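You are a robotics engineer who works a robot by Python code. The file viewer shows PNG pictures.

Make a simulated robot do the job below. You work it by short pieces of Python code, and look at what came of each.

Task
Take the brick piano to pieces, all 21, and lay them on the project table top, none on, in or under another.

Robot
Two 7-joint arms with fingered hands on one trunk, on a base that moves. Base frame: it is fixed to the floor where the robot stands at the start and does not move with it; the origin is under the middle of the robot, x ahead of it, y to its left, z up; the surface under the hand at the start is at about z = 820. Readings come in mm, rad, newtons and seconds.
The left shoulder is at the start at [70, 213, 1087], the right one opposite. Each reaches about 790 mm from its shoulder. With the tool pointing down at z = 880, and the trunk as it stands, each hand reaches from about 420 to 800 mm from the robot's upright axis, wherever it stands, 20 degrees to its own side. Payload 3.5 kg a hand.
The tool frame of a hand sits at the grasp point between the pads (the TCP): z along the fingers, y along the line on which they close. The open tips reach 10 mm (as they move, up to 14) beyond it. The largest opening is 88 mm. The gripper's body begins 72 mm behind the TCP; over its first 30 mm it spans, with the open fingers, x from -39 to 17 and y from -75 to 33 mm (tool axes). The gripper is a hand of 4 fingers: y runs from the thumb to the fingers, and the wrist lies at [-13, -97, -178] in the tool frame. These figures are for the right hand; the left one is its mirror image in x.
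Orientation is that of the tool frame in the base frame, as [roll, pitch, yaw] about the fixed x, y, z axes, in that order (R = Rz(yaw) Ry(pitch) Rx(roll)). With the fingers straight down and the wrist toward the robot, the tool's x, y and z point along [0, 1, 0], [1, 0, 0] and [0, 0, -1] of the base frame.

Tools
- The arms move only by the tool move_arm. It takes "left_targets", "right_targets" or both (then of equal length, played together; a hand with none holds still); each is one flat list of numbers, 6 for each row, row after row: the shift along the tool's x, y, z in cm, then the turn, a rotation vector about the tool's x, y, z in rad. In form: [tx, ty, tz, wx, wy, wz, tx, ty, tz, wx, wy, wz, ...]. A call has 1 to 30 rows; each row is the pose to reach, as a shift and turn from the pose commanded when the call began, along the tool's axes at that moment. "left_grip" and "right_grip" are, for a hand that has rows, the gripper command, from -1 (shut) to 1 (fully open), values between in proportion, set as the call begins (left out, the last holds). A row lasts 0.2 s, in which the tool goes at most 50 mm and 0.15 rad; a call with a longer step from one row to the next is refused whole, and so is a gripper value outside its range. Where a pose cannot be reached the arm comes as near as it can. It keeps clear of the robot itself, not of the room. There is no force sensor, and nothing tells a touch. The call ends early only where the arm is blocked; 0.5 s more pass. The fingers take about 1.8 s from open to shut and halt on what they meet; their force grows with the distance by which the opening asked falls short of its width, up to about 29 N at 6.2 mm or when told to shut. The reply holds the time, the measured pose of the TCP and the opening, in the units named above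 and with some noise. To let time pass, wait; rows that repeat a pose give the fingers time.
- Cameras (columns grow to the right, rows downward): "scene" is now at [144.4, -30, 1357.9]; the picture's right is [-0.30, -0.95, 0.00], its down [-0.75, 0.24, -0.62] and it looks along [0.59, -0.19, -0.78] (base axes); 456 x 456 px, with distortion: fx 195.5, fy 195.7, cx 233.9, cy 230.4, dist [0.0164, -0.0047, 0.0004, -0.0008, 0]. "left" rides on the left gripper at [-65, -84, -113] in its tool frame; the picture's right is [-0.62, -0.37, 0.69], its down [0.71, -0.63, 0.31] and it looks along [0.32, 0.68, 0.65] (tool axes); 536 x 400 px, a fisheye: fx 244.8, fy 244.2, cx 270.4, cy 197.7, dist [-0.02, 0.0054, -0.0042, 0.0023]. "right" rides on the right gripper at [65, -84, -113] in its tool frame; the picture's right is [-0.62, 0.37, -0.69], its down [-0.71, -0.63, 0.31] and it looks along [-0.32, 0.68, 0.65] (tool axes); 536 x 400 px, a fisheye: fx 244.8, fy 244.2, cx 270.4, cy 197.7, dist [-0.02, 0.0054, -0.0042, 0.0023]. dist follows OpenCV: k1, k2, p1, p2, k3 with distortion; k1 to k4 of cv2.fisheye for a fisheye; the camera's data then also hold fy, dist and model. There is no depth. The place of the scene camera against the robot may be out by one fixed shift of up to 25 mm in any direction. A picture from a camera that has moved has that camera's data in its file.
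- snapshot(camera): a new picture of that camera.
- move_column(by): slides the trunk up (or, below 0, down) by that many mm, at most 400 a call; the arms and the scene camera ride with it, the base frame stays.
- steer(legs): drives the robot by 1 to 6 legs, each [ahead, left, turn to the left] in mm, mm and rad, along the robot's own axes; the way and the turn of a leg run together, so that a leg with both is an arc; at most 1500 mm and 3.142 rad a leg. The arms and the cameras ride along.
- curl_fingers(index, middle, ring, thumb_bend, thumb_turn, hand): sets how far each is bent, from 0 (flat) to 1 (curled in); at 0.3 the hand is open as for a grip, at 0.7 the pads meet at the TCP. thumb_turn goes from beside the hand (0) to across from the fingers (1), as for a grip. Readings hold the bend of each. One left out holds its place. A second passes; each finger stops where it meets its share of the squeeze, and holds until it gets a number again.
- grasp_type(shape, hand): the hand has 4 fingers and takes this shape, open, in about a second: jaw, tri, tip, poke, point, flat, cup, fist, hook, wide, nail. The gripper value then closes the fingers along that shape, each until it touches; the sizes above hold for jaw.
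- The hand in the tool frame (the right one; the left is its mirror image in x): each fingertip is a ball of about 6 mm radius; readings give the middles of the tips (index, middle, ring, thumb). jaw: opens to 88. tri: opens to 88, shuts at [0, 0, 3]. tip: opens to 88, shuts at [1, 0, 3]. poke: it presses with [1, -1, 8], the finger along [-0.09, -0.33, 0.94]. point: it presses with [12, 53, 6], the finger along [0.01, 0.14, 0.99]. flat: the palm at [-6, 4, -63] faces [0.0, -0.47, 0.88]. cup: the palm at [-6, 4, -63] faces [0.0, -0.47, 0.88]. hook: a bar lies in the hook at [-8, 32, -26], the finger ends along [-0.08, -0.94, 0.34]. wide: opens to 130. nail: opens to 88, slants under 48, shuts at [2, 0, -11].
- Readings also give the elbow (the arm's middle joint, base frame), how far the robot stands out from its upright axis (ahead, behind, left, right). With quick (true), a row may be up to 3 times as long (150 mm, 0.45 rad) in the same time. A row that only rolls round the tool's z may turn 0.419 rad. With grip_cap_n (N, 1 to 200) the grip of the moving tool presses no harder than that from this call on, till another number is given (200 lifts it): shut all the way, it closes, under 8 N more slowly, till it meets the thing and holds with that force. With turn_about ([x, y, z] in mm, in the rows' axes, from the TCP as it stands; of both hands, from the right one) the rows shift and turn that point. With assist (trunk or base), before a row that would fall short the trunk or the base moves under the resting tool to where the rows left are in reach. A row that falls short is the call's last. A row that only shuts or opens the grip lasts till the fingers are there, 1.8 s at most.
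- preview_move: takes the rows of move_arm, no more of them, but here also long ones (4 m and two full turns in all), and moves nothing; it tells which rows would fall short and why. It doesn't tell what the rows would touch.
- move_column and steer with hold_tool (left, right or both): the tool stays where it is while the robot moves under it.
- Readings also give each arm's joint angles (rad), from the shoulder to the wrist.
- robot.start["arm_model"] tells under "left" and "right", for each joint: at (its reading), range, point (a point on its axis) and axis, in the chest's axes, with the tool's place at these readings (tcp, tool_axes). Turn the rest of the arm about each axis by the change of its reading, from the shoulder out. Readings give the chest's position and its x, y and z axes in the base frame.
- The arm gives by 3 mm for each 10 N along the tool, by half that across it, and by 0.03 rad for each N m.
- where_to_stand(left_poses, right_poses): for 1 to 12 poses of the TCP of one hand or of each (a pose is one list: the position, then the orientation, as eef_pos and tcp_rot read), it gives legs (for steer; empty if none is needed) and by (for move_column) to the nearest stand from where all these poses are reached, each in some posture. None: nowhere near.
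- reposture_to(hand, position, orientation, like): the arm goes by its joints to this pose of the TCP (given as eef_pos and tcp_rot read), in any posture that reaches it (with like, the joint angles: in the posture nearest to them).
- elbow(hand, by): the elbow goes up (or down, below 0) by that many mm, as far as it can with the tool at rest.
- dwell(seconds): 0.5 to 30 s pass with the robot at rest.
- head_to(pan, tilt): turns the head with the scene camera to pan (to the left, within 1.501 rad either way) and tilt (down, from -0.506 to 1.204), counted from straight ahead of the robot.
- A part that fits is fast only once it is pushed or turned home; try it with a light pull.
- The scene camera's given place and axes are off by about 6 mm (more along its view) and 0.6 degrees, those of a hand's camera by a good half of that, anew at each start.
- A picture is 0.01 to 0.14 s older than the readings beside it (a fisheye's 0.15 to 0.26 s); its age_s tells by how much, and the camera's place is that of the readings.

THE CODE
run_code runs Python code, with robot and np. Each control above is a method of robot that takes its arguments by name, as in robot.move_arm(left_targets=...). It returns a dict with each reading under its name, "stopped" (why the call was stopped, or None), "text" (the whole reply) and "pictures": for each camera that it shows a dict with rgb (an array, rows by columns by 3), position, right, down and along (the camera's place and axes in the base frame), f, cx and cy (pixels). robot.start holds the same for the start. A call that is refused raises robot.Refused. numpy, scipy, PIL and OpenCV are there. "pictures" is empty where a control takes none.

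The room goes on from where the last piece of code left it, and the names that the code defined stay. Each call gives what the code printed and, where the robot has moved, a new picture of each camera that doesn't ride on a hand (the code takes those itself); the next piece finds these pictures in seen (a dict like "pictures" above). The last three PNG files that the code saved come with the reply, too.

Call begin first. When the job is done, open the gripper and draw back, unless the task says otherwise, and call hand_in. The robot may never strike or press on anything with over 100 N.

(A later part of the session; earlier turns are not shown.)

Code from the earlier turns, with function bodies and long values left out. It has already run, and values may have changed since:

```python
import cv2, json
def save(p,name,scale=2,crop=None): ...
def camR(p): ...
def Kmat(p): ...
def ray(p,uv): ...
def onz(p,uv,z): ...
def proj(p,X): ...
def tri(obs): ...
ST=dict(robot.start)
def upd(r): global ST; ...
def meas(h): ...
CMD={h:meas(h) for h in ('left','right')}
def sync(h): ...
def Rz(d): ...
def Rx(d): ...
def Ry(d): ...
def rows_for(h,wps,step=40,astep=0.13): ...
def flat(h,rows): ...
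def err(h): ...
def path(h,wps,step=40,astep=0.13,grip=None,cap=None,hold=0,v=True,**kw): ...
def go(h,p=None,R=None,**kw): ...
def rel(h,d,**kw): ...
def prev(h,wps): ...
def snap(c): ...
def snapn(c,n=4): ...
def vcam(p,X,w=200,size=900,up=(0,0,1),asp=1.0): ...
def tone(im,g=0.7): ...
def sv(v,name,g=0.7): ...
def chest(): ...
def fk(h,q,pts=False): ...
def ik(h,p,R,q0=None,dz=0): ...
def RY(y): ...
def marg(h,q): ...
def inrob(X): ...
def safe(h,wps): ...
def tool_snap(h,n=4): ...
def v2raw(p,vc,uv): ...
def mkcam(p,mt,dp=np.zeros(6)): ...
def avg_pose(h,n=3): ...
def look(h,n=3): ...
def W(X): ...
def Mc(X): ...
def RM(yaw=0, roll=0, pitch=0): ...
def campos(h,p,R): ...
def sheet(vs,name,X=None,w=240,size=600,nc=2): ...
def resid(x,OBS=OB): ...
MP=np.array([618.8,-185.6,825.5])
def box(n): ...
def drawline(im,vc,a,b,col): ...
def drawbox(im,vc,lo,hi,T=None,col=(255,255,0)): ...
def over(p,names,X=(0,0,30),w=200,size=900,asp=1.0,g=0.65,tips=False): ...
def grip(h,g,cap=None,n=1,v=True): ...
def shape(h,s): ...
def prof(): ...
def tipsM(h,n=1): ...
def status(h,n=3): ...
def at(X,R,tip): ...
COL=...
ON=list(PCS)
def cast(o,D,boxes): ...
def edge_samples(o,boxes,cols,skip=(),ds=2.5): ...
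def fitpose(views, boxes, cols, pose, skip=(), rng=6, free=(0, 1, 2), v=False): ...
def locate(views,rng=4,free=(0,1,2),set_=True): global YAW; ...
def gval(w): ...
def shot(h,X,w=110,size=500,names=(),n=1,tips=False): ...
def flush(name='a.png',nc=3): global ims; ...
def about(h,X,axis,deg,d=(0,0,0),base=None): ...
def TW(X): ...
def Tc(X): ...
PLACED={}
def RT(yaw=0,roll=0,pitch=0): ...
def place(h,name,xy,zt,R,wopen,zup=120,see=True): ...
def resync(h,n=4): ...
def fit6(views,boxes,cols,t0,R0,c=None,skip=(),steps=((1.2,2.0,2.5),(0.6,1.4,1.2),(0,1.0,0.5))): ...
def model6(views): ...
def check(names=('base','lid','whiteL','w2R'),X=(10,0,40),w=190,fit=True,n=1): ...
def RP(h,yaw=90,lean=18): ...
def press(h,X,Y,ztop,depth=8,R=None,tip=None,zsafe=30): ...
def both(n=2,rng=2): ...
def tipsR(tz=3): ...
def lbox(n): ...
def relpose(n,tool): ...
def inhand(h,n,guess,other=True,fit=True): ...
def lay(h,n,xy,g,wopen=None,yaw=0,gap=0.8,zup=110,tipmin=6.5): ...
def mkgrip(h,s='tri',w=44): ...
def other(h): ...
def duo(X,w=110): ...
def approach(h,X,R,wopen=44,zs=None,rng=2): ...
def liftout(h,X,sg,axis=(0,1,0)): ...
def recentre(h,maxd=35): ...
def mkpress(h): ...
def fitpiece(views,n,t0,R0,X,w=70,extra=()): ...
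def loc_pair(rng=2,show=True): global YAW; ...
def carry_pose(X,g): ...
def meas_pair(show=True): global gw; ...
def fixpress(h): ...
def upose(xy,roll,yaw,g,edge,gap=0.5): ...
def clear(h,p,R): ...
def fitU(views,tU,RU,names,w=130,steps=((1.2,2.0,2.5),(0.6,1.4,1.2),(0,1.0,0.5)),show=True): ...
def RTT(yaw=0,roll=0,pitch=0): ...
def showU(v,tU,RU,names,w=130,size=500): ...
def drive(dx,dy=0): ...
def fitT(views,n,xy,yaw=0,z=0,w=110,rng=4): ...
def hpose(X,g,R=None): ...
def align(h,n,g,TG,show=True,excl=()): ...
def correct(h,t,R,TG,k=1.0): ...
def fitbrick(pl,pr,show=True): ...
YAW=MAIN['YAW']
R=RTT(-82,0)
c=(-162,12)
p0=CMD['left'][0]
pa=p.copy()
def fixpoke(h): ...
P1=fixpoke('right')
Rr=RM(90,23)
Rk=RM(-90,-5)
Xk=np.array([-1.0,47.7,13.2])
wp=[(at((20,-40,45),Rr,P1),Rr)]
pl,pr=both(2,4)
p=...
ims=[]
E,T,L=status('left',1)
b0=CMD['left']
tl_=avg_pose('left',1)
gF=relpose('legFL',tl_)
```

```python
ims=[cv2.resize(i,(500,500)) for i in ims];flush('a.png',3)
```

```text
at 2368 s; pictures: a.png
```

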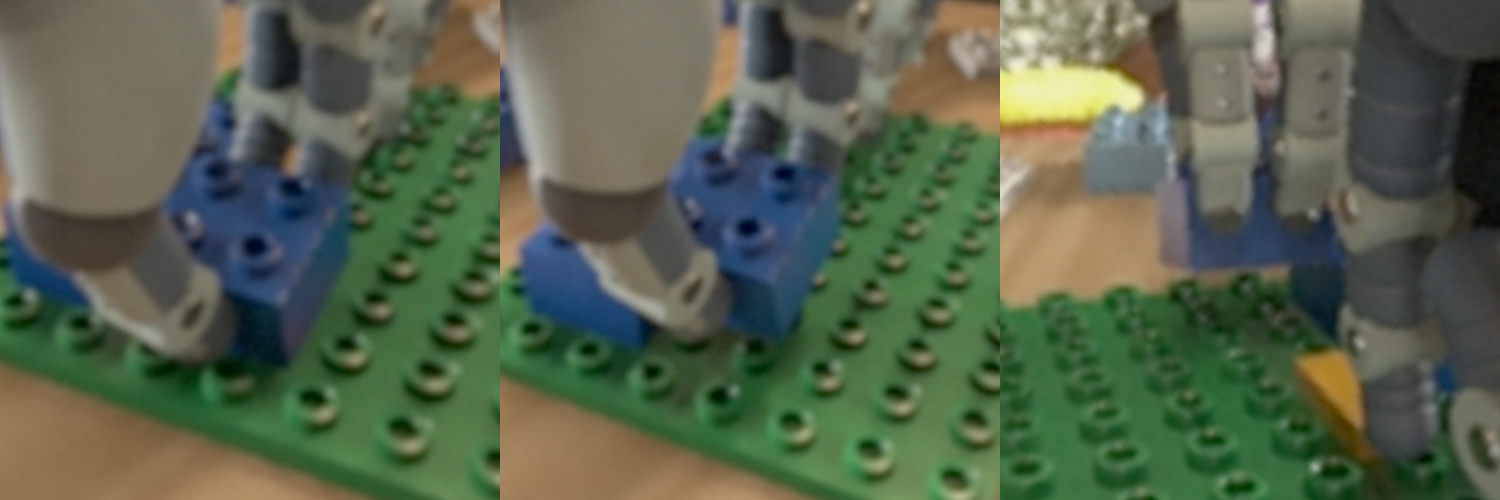

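```python
ims=[]
ON.remove('legFL')
rel('left',(0,0,20),step=8,v=False)
go('right',at((20,-50,50),Rr,P1),Rr,step=15,v=False)
lay('left','legFL',(-175,112),gF,wopen=44,yaw=15,zup=70,tipmin=7.5,gap=1.2)
P1=fixpoke('right')
Rk=RM(0,-3,-9);Xk=np.array([31.8,34,13.0])
wp=[(at(Xk+[0,5,60],Rk,(0,0,3)),Rk),(at(Xk+[0,0,30],Rk,(0,0,3)),Rk)];safe('left',wp+[(at(Xk,Rk,(0,0,3)),Rk)]);path('left',wp,step=20,v=False,grip=gval(45),cap=200);resync('left',3)
pl,pr=both(2,4);locate([pl,pr],1.5)
for p in (pl,pr): ims.append(over(p,ON,(15,15,10),150,500))
flush('a.png',2)
```

```text
tip height 12.0
poke tip [4.7 8.2 3.1]
model moved [2.2 1.9 0. ] yaw 0.69 score 0.40 pose [614.25, -198.24, 20.33, 826.5]
model moved [-0.  0.  0.] yaw 0.01 score 0.40 pose [614.21, -198.23, 20.34, 826.5]
at 2391 s; pictures: scene, a.png
```

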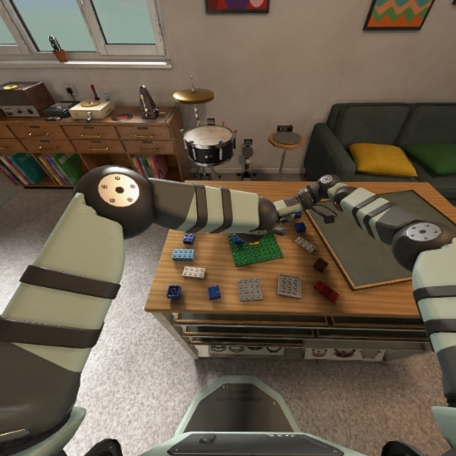

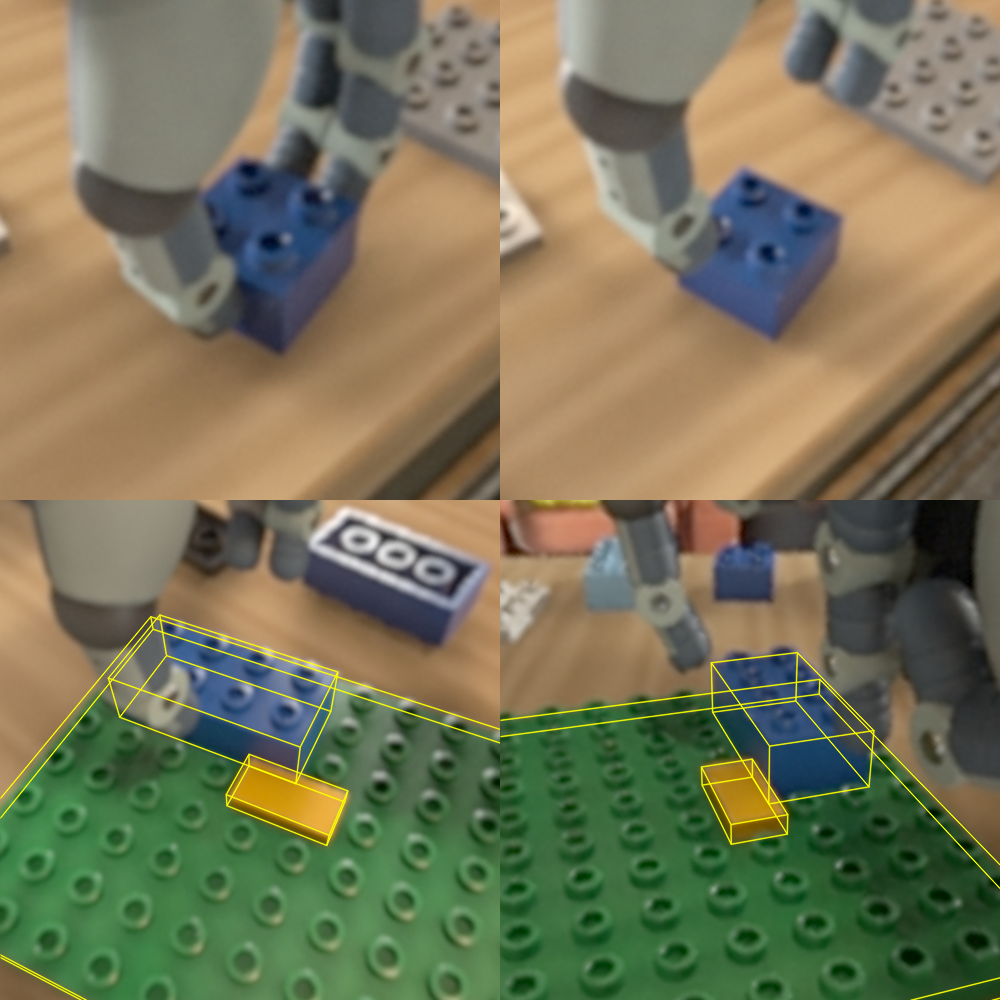

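```python
ims=[]
Rk=RM(0,-3,8);Xk=np.array([31.8,35,13.0])
go('left',at(Xk+[0,0,22],Rk,(0,0,3)),Rk,step=10,astep=0.1,v=False);resync('left',3)
go('left',at(Xk,Rk,(0,0,3)),Rk,step=5,v=False);E,T,L=status('left',1)
rel('left',-Rz(YAW)@E*0.8,v=False)
go('right',at((-15.9,-33,24),Rr,P1),Rr,step=10,v=False);resync('right',2)
go('right',at((-15.9,-33,11),Rr,P1),Rr,step=5,v=False)
grip('left',gval(20),cap=200,n=5,v=False);status('left',1)
go('right',at((-16.9,-31.5,6.3-7.5),Rr,P1),Rr,step=4,v=False)
b0=CMD['left'];tl_=avg_pose('left',1);gB=relpose('legBL',tl_)
path('left',[about('left',(47.7,35,0),(0,1,0),a,(0,0,0),base=b0) for a in (4,8,13)],step=2,astep=0.05,v=False);status('left',1);status('right',1)
shot('left',(25,25,12),100,500)
ok=liftout('left',(47.7,35,0),0);status('right',1)
rel('right',(0,0,16),step=4,v=False)
duo((25,25,20),110);flush('a.png',3)
```

```text
left cmd [32.2 35.2 16. ] err [ 1.1 -0.3  0.2] ang [ 0.2 -0.5  0.1] open 44.4 | idx [60.6 26.8  8.2] mid [61.1 41.9  9. ] th [ 3.8 35.1 17.2] | loc [-7.7 28.2  4.8] [  0.2 -29.4   2.8]
left cmd [31.4 35.4 15.8] err [1.3 0.9 1.2] ang [ 0.2 -0.5  0.2] open 23.3 | idx [50.5 27.9 12.2] mid [50.1 42.6 11.4] th [12.5 35.9 17.9] | loc [-8.3 18.3  2.9] [ -0.4 -20.1   1.8]
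left cmd [35.3 35.4 19. ] err [ 1.1 -0.8  0.5] ang [ 0.  -0.3 -0.1] open 23.5 | idx [52.5 26.1 11.3] mid [52.5 41.7 10.4] th [16.1 34.2 23.8] | loc [-8.3 18.   2.4] [ -0.5 -20.5   3.2]
right cmd [-12.4 -40.4  -1.6] err [-1.  -2.1  5.8] ang [ 0.4  0.1 -0. ] open 23.9 | idx [-16.3 -33.    4.9] mid [ -5.8 -68.3  37.4] th [-19.5 -57.8  33.9] | loc [3.1 8.9 3.1] [  5.7  -2.4 -33.4]
3 err [ 0.3  0.7 -0.8] open 23.4
7 err [ 2.6  0.6 -0. ] open 23.1
14 err [ 2.1 -0.1 -0.6] open 23.6
right cmd [-12.4 -40.4  -1.6] err [ 0.9 -1.2  5.8] ang [ 0.4  0.  -0. ] open 24.8 | idx [-14.4 -29.6   5.6] mid [ -4.  -67.3  37.5] th [-17.6 -56.8  33.9] | loc [ 3.1 11.4  3.4] [  5.7  -2.4 -33.4]
at 2414 s; pictures: scene, a.png
```

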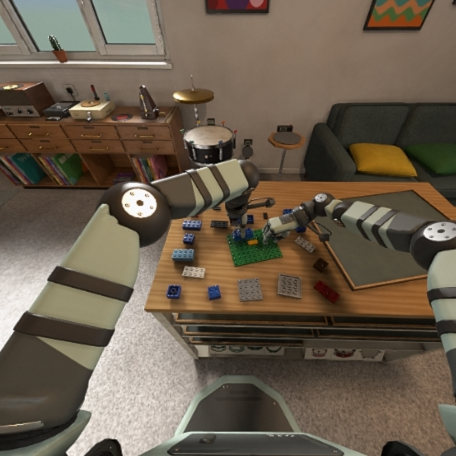

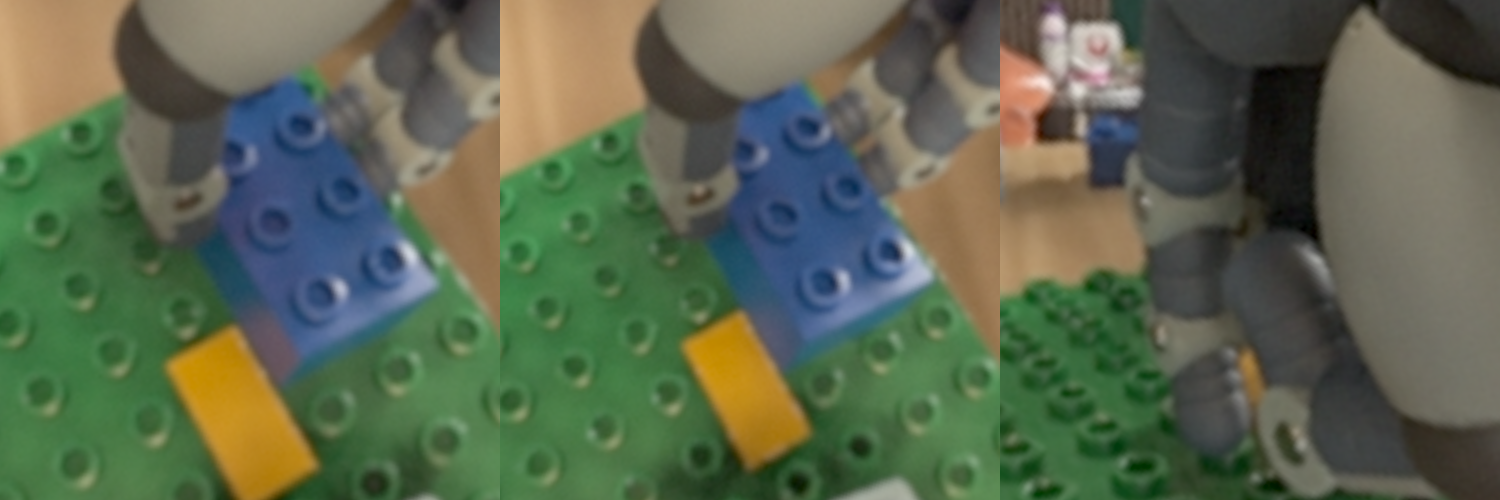

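```python
ims=[]
ON.remove('legBL')
rel('left',(0,0,20),step=8,v=False)
go('right',at((10,-55,50),Rr,P1),Rr,step=15,v=False)
lay('left','legBL',(-20,140),gB,wopen=44,yaw=0,zup=70,tipmin=7.5,gap=1.2)
shape('left','nail');upd(robot.dwell(seconds=1));grip('left',gval(38),n=3)
TNl=(np.array(ST['left_fingertips'])[0]+np.array(ST['left_fingertips'])[3])/2
P1=fixpoke('right')
Rn=RM(-90,0)
wp=[(at((8,5,60),Rn,TNl),Rn),(at((8,0,28),Rn,TNl),Rn)];safe('left',wp+[(at((8,0,9),Rn,TNl),Rn)]);path('left',wp,step=20,v=False);resync('left',3)
go('right',at((35,-58,35),Rr,P1),Rr,step=15,v=False)
pl,pr=both(2,4);locate([pl,pr],1.5)
for p in (pl,pr): ims.append(over(p,ON,(8,0,10),130,500))
flush('a.png',2)
```

```text
tip height 12.0
left nail 82.3 [[0.6, 49.0, 2.0], [7.8, -2.8, -35.6], [20.8, -5.9, -45.8], [0.8, -49.6, 1.5]] [0.31, 0.9, 0.95, 0.33, 0.98]
left grip -0.13636363636363635 open 38.2 tips [[-1.8, 24.3, -11.3], [7.3, -3.1, -38.7], [21.6, -6.0, -47.0], [-0.5, -24.6, -11.6]] bend [0.62, 0.93, 0.95, 0.4, 1.0] None
poke tip [4.6 6.9 3. ]
model moved [1.4 2.1 0. ] yaw 0.60 score 0.33 pose [614.81, -195.73, 20.94, 826.5]
model moved [ 0. -0.  0.] yaw 0.00 score 0.33 pose [614.84, -195.74, 20.95, 826.5]
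at 2442 s; pictures: scene, a.png
```

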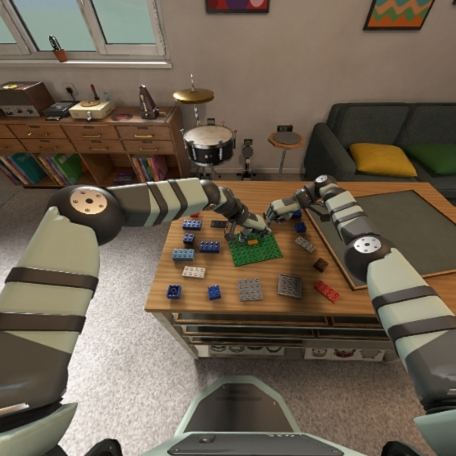

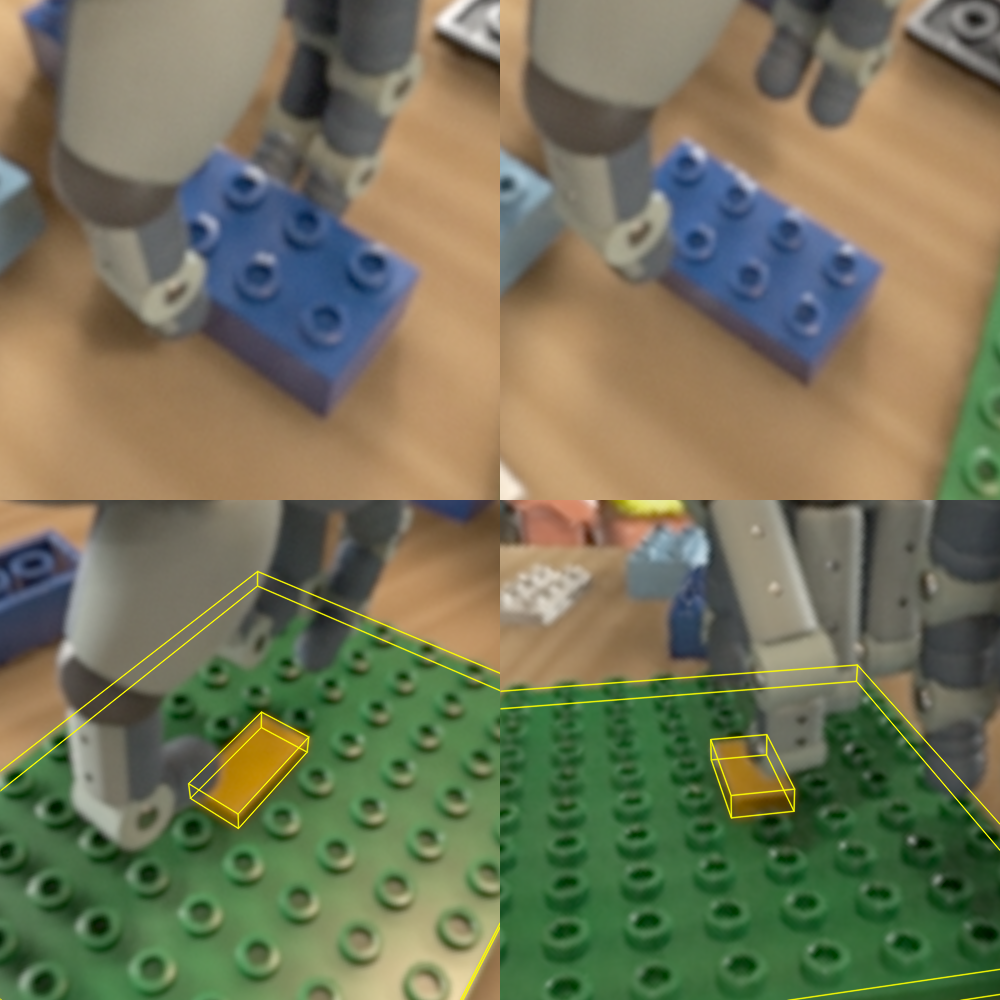

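```python
ims=[]
rel('left',(0,0,15),v=False)
Rn=RM(0,0,0)
go('left',at((8,8,40),Rn,TNl),Rn,step=15,astep=0.12,v=False,grip=gval(23));upd(robot.dwell(seconds=1))
T=np.array(ST['left_fingertips']);print(T);TNl=(T[0]+T[3])/2
go('left',at((8,8,24),Rn,TNl),Rn,step=8,v=False);resync('left',3)
go('right',at((0,-40,30),Rr,P1),Rr,step=15,v=False)
pl,pr=both(3,1.5)
for z in (14,11,9.5):
    go('left',at((8,8,z),Rn,TNl),Rn,step=4,v=False);E,T,L=status('left',2)
duo((8,5,6),60);flush('a.png',2)
```

```text
[[ -1.6  16.6 -10.6]
 [  6.8  -3.6 -40. ]
 [ 21.7  -5.7 -46.4]
 [ -0.6 -17.4 -12.6]]
model moved [ 0.5 -0.1  0. ] yaw -0.30 score 0.30 pose [615.34, -195.68, 20.64, 826.5]
left cmd [8.4 9.1 2.4] err [-0.9  1.2  1. ] ang [-0.2  0.1  0. ] open 22.7 | idx [24.1  8.8 13.9] mid [ 3.9 17.2 43.3] th [-9.9  9.6 16. ] | loc [ -1.6  16.6 -10.6] [ -0.6 -17.4 -12.6]
left cmd [ 8.4  9.1 -0.6] err [-0.9  1.4  1.7] ang [-0.1  0.1  0. ] open 22.7 | idx [24.1  9.1 11.7] mid [ 3.9 17.4 41.1] th [-9.9  9.9 13.7] | loc [ -1.6  16.6 -10.6] [ -0.6 -17.4 -12.6]
left cmd [ 8.4  9.1 -2.1] err [-1.2  1.5  1.8] ang [-0.2  0.   0. ] open 23.5 | idx [24.5  8.6 10.5] mid [ 3.6 17.5 39.6] th [-10.1   9.9  12.3] | loc [ -2.1  17.2 -10.9] [ -0.6 -17.4 -12.6]
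at 2460 s; pictures: scene, a.png
```

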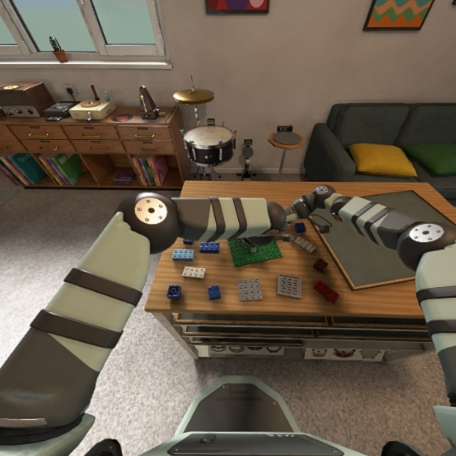

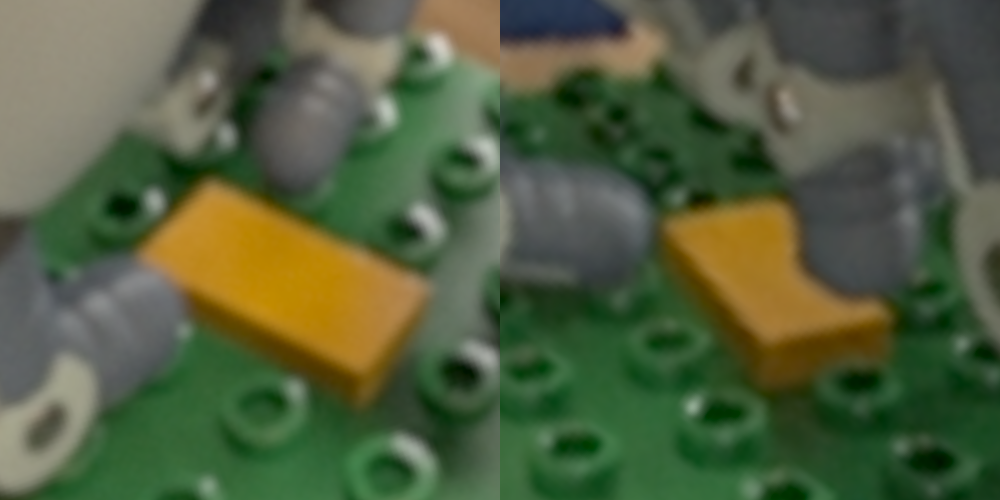

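```python
ims=[]
Rn=RM(0,0,-3)
go('left',at((9,7,8.3),Rn,TNl),Rn,step=3,astep=0.04,v=False);E,T,L=status('left',2)
go('right',at((0,-33,22),Rr,P1),Rr,step=10,v=False);resync('right',2)
go('right',at((0,-33,11),Rr,P1),Rr,step=5,v=False)
go('right',at((-1,-31.5,6.3-5.5),Rr,P1),Rr,step=4,v=False);status('right',1)
grip('left',gval(3),cap=15,n=5);E,T,L=status('left',2)
shot('left',(8,3,6),60)
b0=CMD['left']
for dz in (3,5,7):
    go('left',b0[0]+[0,0,dz],step=2,v=False);status('left',1)
shot('left',(8,3,6),60);shot('right',(8,3,6),60);flush('a.png',3)
```

```text
left cmd [10.   8.1 -3.3] err [-0.3  1.   3. ] ang [-0.3 -0.1  0.1] open 23.3 | idx [27.4  7.9 11.2] mid [ 4.  16.1 39.4] th [-8.6  7.3 10.9] | loc [ -1.3  18.2 -10.5] [ -1.9 -17.7 -12.2]
right cmd [  3.4 -39.2   0.9] err [ 1.  -0.8  4.5] ang [ 0.3 -0.3 -0.2] open 23.3 | idx [ -1.8 -31.2   5.6] mid [ 11.5 -65.8  38.7] th [ -2.  -55.1  35.1] | loc [6.5 7.9 3.2] [  5.7  -2.4 -33.4]
left grip -0.9318181818181819 open 8.6 tips [[-4.7, 10.1, -10.1], [7.5, -1.9, -48.7], [21.0, -4.0, -53.6], [-0.7, -14.1, -12.0]] bend [0.74, 1.0, 1.0, 0.5, 1.0] None
left cmd [10.   8.1 -3.3] err [-0.8  1.5  4.5] ang [-0.3 -0.1  0.1] open 8.6 | idx [18.3  4.4 11.7] mid [ 4.1 16.5 50.7] th [-5.5  7.4 12.3] | loc [-5.2  9.6 -9.9] [ -2.2 -14.1 -11.8]
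left cmd [10.   8.1 -0.3] err [-0.4  3.1  2.1] ang [-0.2 -0.1  0.1] open 7.9 | idx [18.5  6.3 13.1] mid [ 4.6 18.  51.3] th [-5.6  9.  11.2] | loc [ -5.    9.5 -10.8] [ -2.2 -14.7 -10.2]
left cmd [10.   8.1  1.7] err [-1.1  2.2  0.6] ang [-0.2 -0.1  0.1] open 7.3 | idx [18.4  6.4 11.6] mid [ 3.8 17.1 51.8] th [-5.1  6.8 12.5] | loc [-4.  10.  -8.8] [ -3.5 -13.4 -10.9]
left cmd [10.   8.1  3.7] err [-0.6  2.7 -0.3] ang [-0.1 -0.1  0.2] open 7.2 | idx [18.9  6.8 12.7] mid [ 4.3 17.5 52.9] th [-4.1  5.8 14.1] | loc [-4.  10.  -8.8] [ -4.9 -12.9 -11.4]
at 2476 s; pictures: scene, a.png
```

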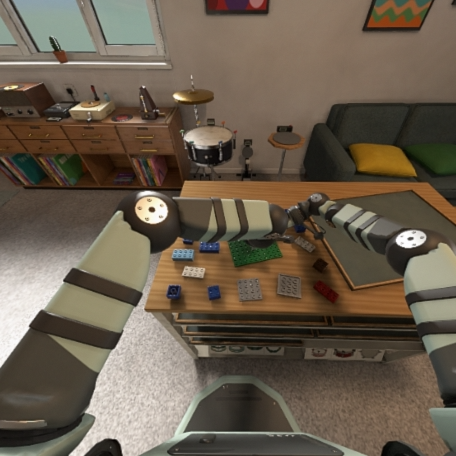

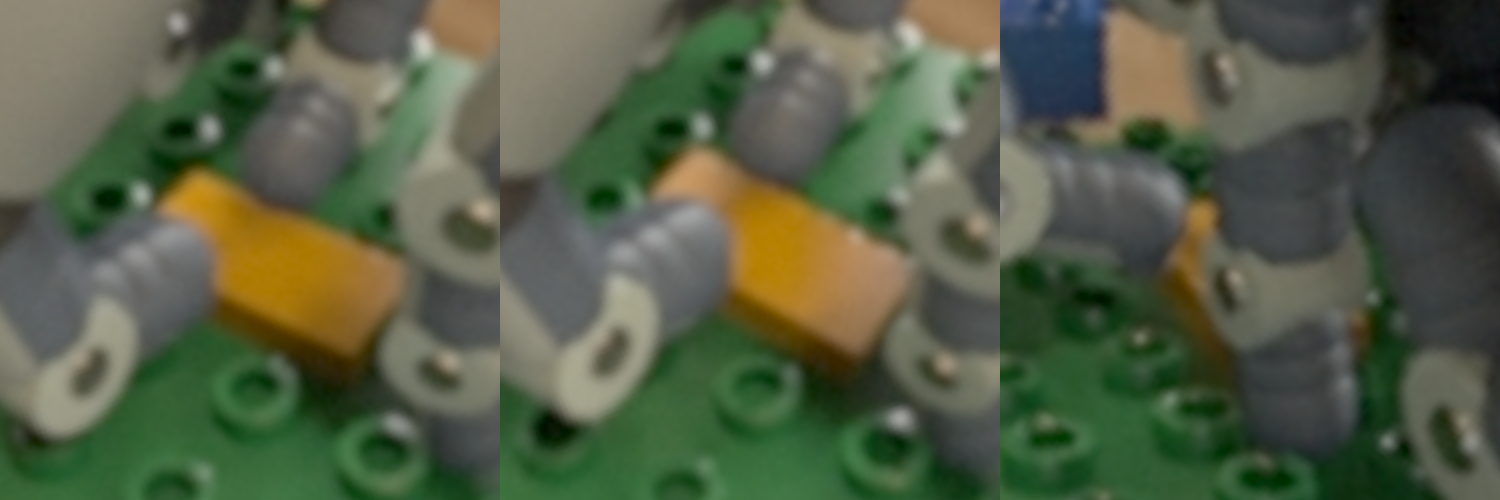

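```python
ims=[]
for dz in (9,11,13.5):
    go('left',b0[0]+[0,0,dz],step=2,v=False);status('left',1);shot('left',(8,3,8),60)
    if ST['left_opening']<4.5: break
status('right',1)
flush('a.png',3)
```

```text
left cmd [10.   8.1  5.7] err [-1.6  1.9  1.8] ang [-0.3  0.1  0.1] open 2.9 | idx [16.2  6.4 18.6] mid [ 2.1 17.  49. ] th [ 0.2  8.1 19.4] | loc [ -3.6   8.3 -10.7] [ -1.9  -7.6 -12.3]
right cmd [  3.4 -39.2   0.9] err [0.9 2.  3.1] ang [ 0.3 -0.2  0.2] open 25.7 | idx [  1.4 -25.4   4.6] mid [ 11.5 -63.   37.3] th [ -2.  -52.4  33.7] | loc [ 3.2 11.   4.1] [  5.7  -2.4 -33.4]
at 2478 s; pictures: scene, a.png
```

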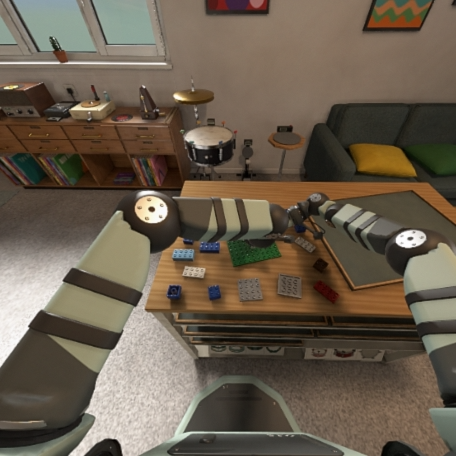

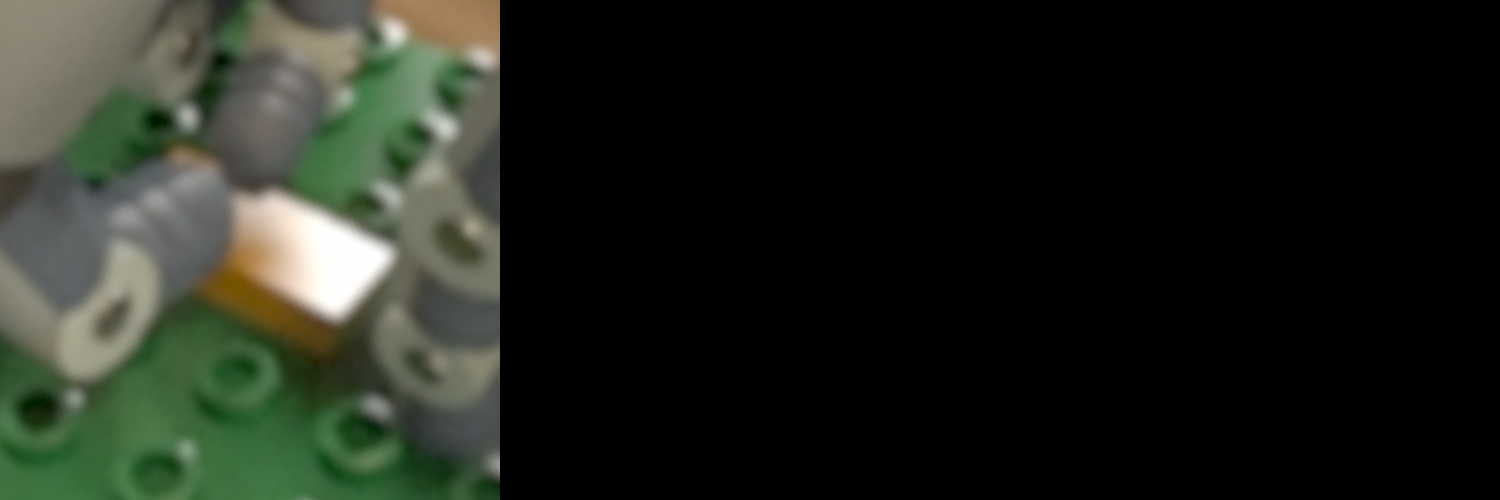

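```python
ims=[]
rel('left',(0,0,12),step=4,v=False,grip=gval(24),cap=200)
rel('right',(0,0,16),step=4,v=False)
go('right',at((45,-45,28),RM(80,28),P1),RM(80,28),step=12,v=False)
ON.remove('pedal');COL['base']
pl,pr=both(3,2)
t,R=fitpiece([pl,pr],'pedal',W((7.95,0,1)),Rz(YAW),(8,0,5),55)
ims=[cv2.resize(i,(600,600)) for i in ims];flush('a.png',2)
```

```text
model moved [0.1 2.  0. ] yaw 0.61 score 0.33 pose [614.7, -193.8, 21.25, 826.5]
[7.7 0.  2.7] [5.  9.6 0. ] 0.6131148331443823
at 2485 s; pictures: scene, a.png
```

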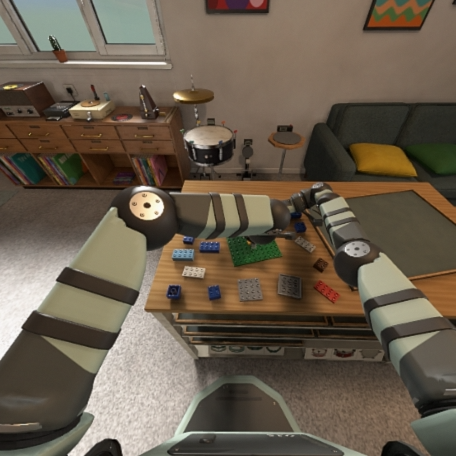

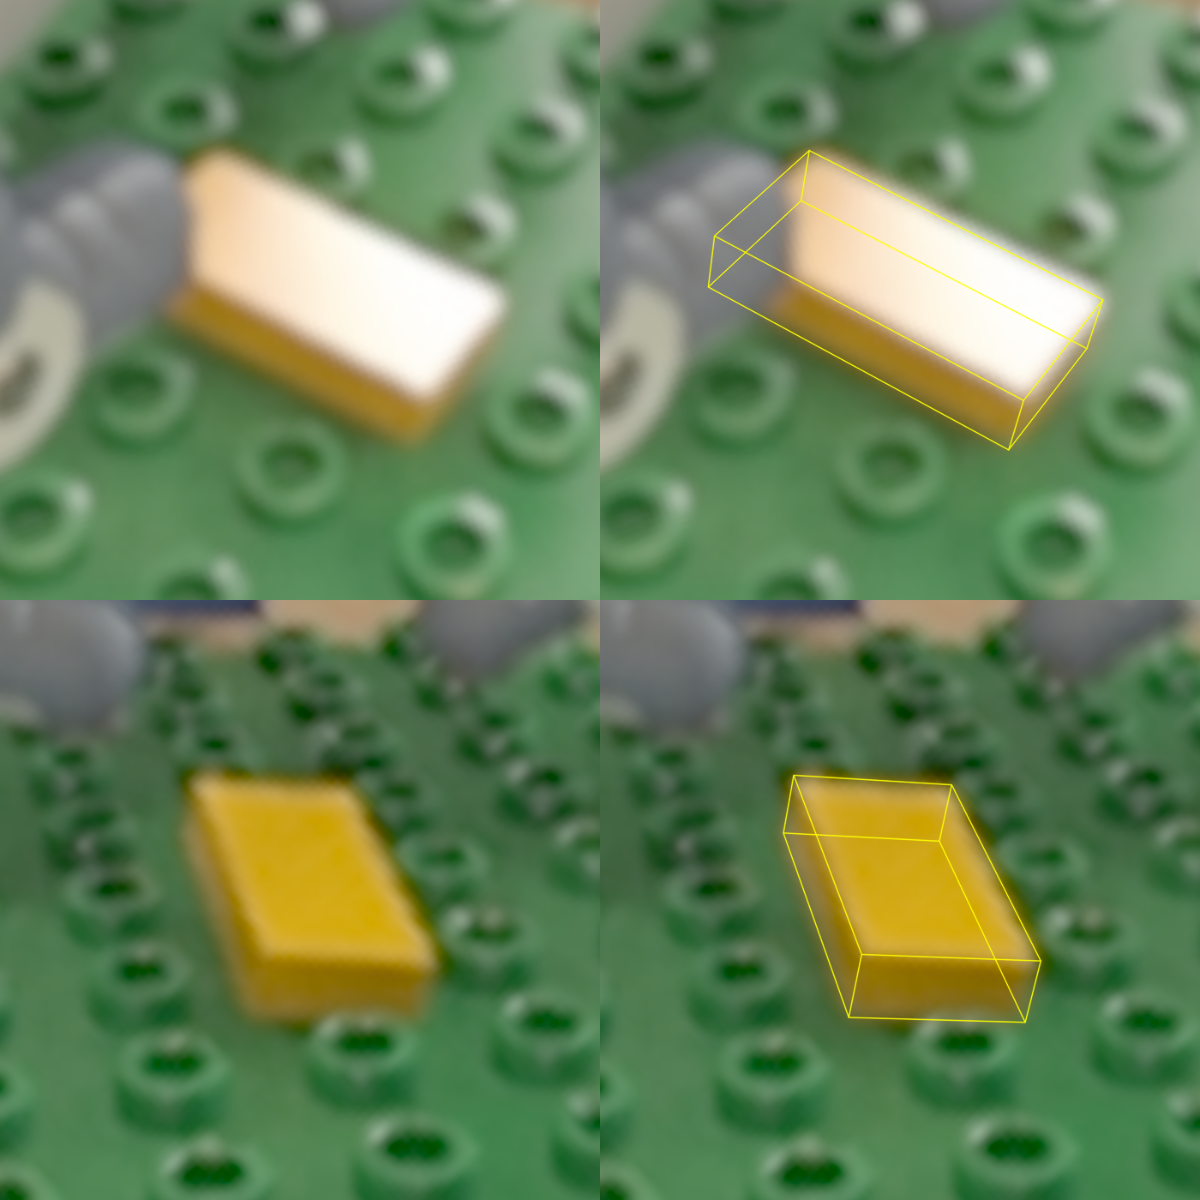

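```python
ims=[]
P1=fixpoke('right')
grip('left',gval(23),n=2,v=False);T=np.array(ST['left_fingertips']);TNl=(T[0]+T[3])/2;print(T[0],T[3])
Rn=RM(0,0,-2)
go('left',at((9,-4,24),Rn,TNl),Rn,step=8,v=False);resync('left',3)
go('left',at((9,-4,13),Rn,TNl),Rn,step=4,v=False);E,T,L=status('left',2)
go('left',at(np.array([9,-4,9.7])-E,Rn,TNl),Rn,step=3,v=False);E,T,L=status('left',2)
go('right',at((0,-49,22),Rr,P1),Rr,step=10,v=False);resync('right',2)
go('right',at((0,-49,11),Rr,P1),Rr,step=5,v=False)
go('right',at((-1,-47.5,6.3-5),Rr,P1),Rr,step=4,v=False);status('right',1)
grip('left',gval(3),cap=10,n=6);E,T,L=status('left',1)
shot('left',(8,0,6),60)
b0=CMD['left']
for dz in (4,8,12):
    go('left',b0[0]+[0,0,dz],step=2,v=False);status('left',1)
    if dz>4: shot('left',(8,0,8),60)
flush('a.png',3)
```

```text
poke tip [4.8 7.5 3.4]
[ -1.4  16.9 -10.6] [ -0.5 -16.5 -11.4]
left cmd [ 9.2 -3.   2. ] err [-1.1  1.   1.2] ang [-0.3  0.2 -0.1] open 23.4 | idx [24.6 -3.4 14.3] mid [ 2.5  5.4 42.9] th [-10.2  -2.7  14.3] | loc [ -1.4  16.9 -10.6] [ -0.7 -17.9 -11.7]
left cmd [10.3 -4.  -2.5] err [-1.7  0.3  1.8] ang [-0.3  0.2 -0.1] open 23.6 | idx [25.2 -5.1 10.4] mid [ 3.1  3.7 39. ] th [-9.7 -4.3 10.5] | loc [ -1.4  16.9 -10.6] [ -0.7 -17.9 -11.7]
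right cmd [  3.4 -55.9   1.5] err [1.4 0.4 4.1] ang [ 0.2 -0.5  0.2] open 23.6 | idx [ -1.2 -46.8   5.6] mid [ 11.8 -81.3  39. ] th [ -1.7 -70.7  35.3] | loc [6.4 7.8 3.3] [  5.7  -2.4 -33.4]
left grip -0.9318181818181819 open 11.9 tips [[-3.0, 11.0, -11.2], [6.2, -3.3, -46.6], [21.9, -5.9, -51.6], [-2.2, -14.3, -11.5]] bend [0.73, 0.99, 1.0, 0.5, 1.0] None
left cmd [10.3 -4.  -2.5] err [-1.6  1.9  1.8] ang [-0.3  0.1  0. ] open 11.9 | idx [19.4 -5.5 11.5] mid [ 5.   5.9 48.1] th [-5.9 -4.2 10.3] | loc [ -3.5  11.1 -11.8] [ -2.2 -14.3 -11.5]
left cmd [10.3 -4.   1.5] err [-1.1 -0.5 -0.8] ang [-0.1  0.3  0. ] open 10.6 | idx [18.5 -9.2 12. ] mid [ 5.6  3.2 49.5] th [-4.7 -6.6 12.3] | loc [ -4.7   9.7 -11. ] [ -2.1 -13.5 -12. ]
left cmd [10.3 -4.   5.5] err [-0.7 -0.5 -0.2] ang [-0.2  0.3  0. ] open 8.3 | idx [18.2 -7.2 15.9] mid [ 6.   3.3 54.1] th [-4.  -7.5 15.7] | loc [ -2.7   8.9 -10.3] [ -2.9 -13.3 -10.8]
left cmd [10.3 -4.   9.5] err [-0.8  0.   0.8] ang [-0.2  0.2  0. ] open 8.3 | idx [18.1 -6.7 20.9] mid [ 5.9  3.9 59.1] th [-4.1 -6.9 20.7] | loc [ -2.7   8.9 -10.3] [ -2.9 -13.3 -10.8]
at 2509 s; pictures: scene, a.png
```

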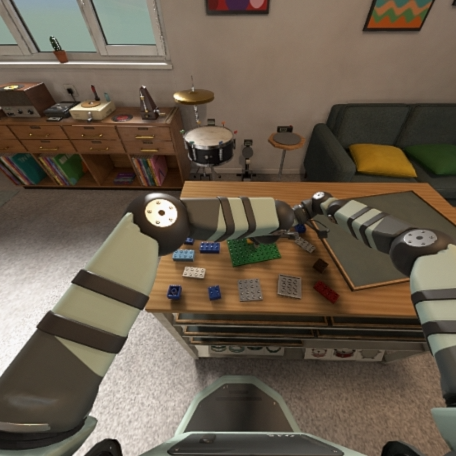

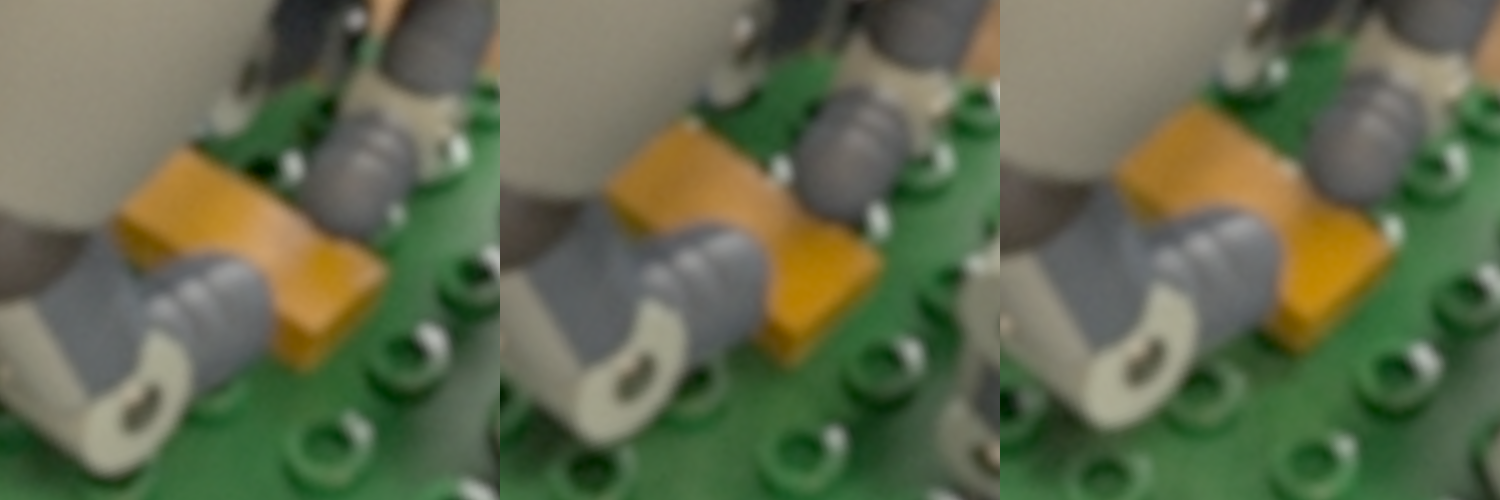

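```python
ims=[]
rel('right',(0,0,16),step=4,v=False)
go('right',at((10,-70,70),Rr,P1),Rr,step=15,v=False)
rel('left',(0,0,10),step=4,v=False)
xy=(-100,102);R1=RTT(0,0,-2)
tipw=CMD['left'][0]+CMD['left'][1]@TNl
pa=TW((*xy,0));pa[2]=tipw[2]
wp=[(pa-R1@TNl,R1),(TW((*xy,20))-R1@TNl,R1)]
safe('left',wp+[(TW((*xy,9))-R1@TNl,R1)]);path('left',wp,step=12,astep=0.06,v=False);resync('left',3);print(ST['left_opening'])
go('left',TW((*xy,10.5))-R1@TNl,R1,step=3,v=False);print(err('left')[0])
shot('left',Mc(TW((*xy,5))),100)
grip('left',gval(30),cap=200,n=3)
rel('left',(0,0,35),step=8,v=False)
shot('left',Mc(TW((*xy,5))),130);PLACED['pedal']=xy
flush('a.png',2)
```

```text
2.9
[-0.8  0.5  0.7]
left grip -0.31818181818181823 open 29.6 tips [[-1.2, 21.0, -11.0], [7.0, -3.0, -39.7], [21.7, -6.0, -47.1], [-0.4, -20.9, -10.4]] bend [0.67, 0.93, 0.95, 0.49, 1.0] None
at 2523 s; pictures: scene, a.png
```

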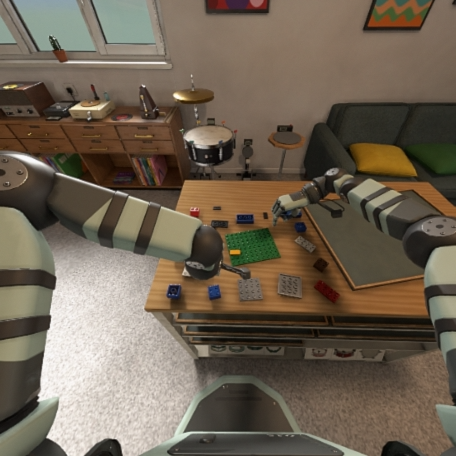

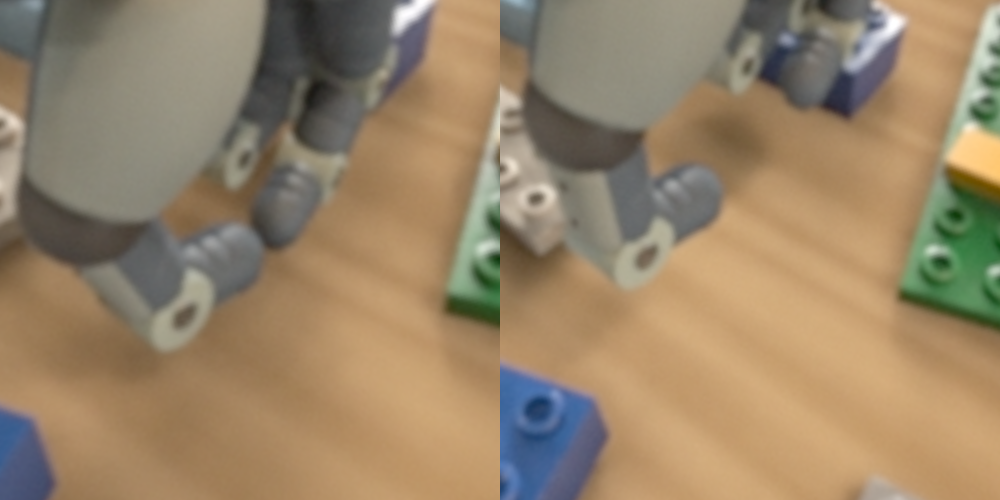

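```python
ims=[]
go('left',at((-15,60,45),RM(0,0,0),TNl),RM(0,0,0),step=15,v=False);resync('left',3)
go('right',at((30,-5,45),RM(85,25),P1),RM(85,25),step=15,v=False)
pl,pr=both(3,2)
for p in (pl,pr): ims.append(over(p,ON,(-20,60,5),110,700))
flush('a.png',2)
```

```text
model moved [-0.2  5.1  0. ] yaw -1.80 score 0.37 pose [612.67, -189.09, 19.45, 826.5]
at 2531 s; pictures: scene, a.png
```

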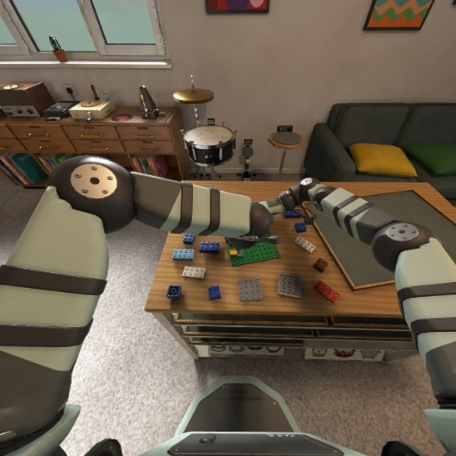

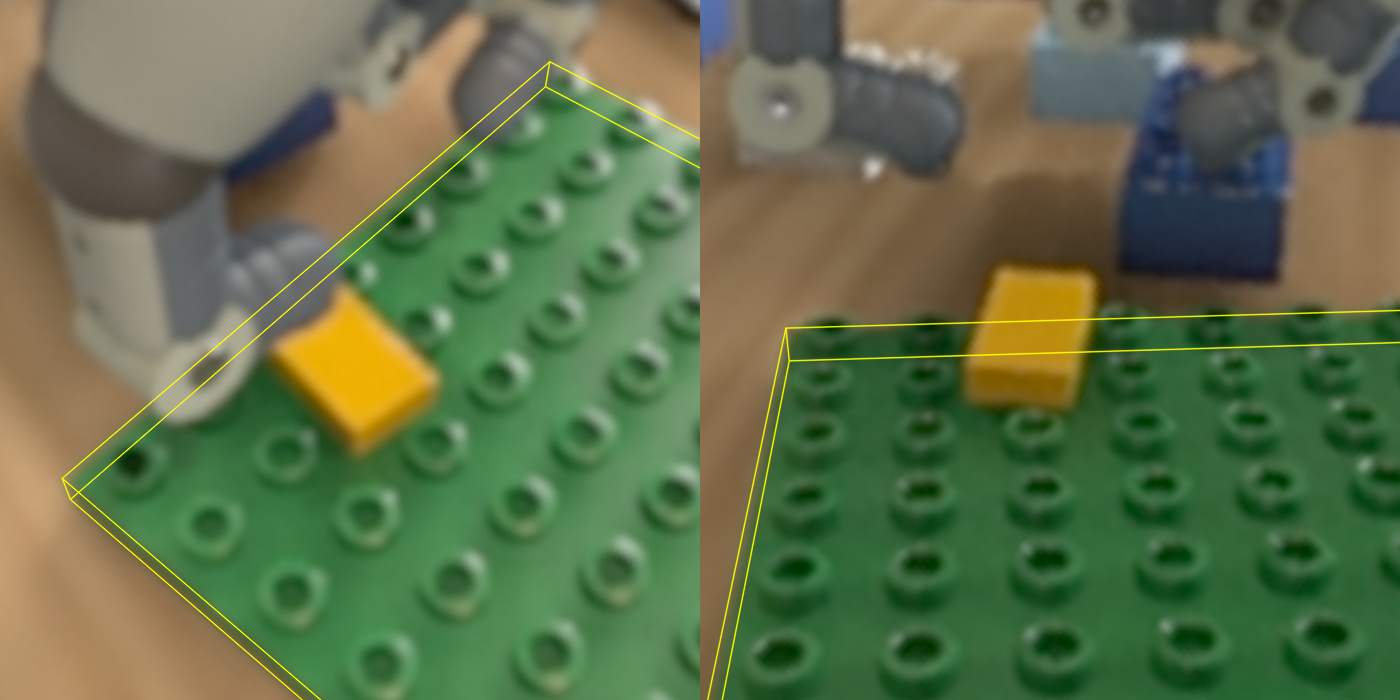

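```python
ims=[]
vc=vcam(pr,W((-20,60,5)),110,700)
cs=np.array([Mc(onz(vc,(u-700,v),MP[2]+9.56)) for u,v in ((968,370),(1080,375),(1098,272),(997,268))]);print(cs)
c=cs.mean(0);d=(cs[2]+cs[3])/2-(cs[0]+cs[1])/2;ang=np.degrees(np.arctan2(d[1],d[0]))-90;print(c,ang)
t,R=fitpiece([pl,pr],'pedal',W((c[0],c[1],3.2)),Rz(YAW+ang),(c[0],c[1],6),60)
ims=[ims[1],ims[3]];flush('a.png',2)
```

```text
[[-32.9  46.5   9.6]
 [-16.6  44.    9.6]
 [-10.9  78.1   9.6]
 [-27.6  80.7   9.6]]
[-22.   62.3   9.6] -9.164607247890359
[-22.5  61.1   4.1] [  1.3  -0.2 -11.4] 0.6260303300413418
at 2531 s; pictures: a.png
```

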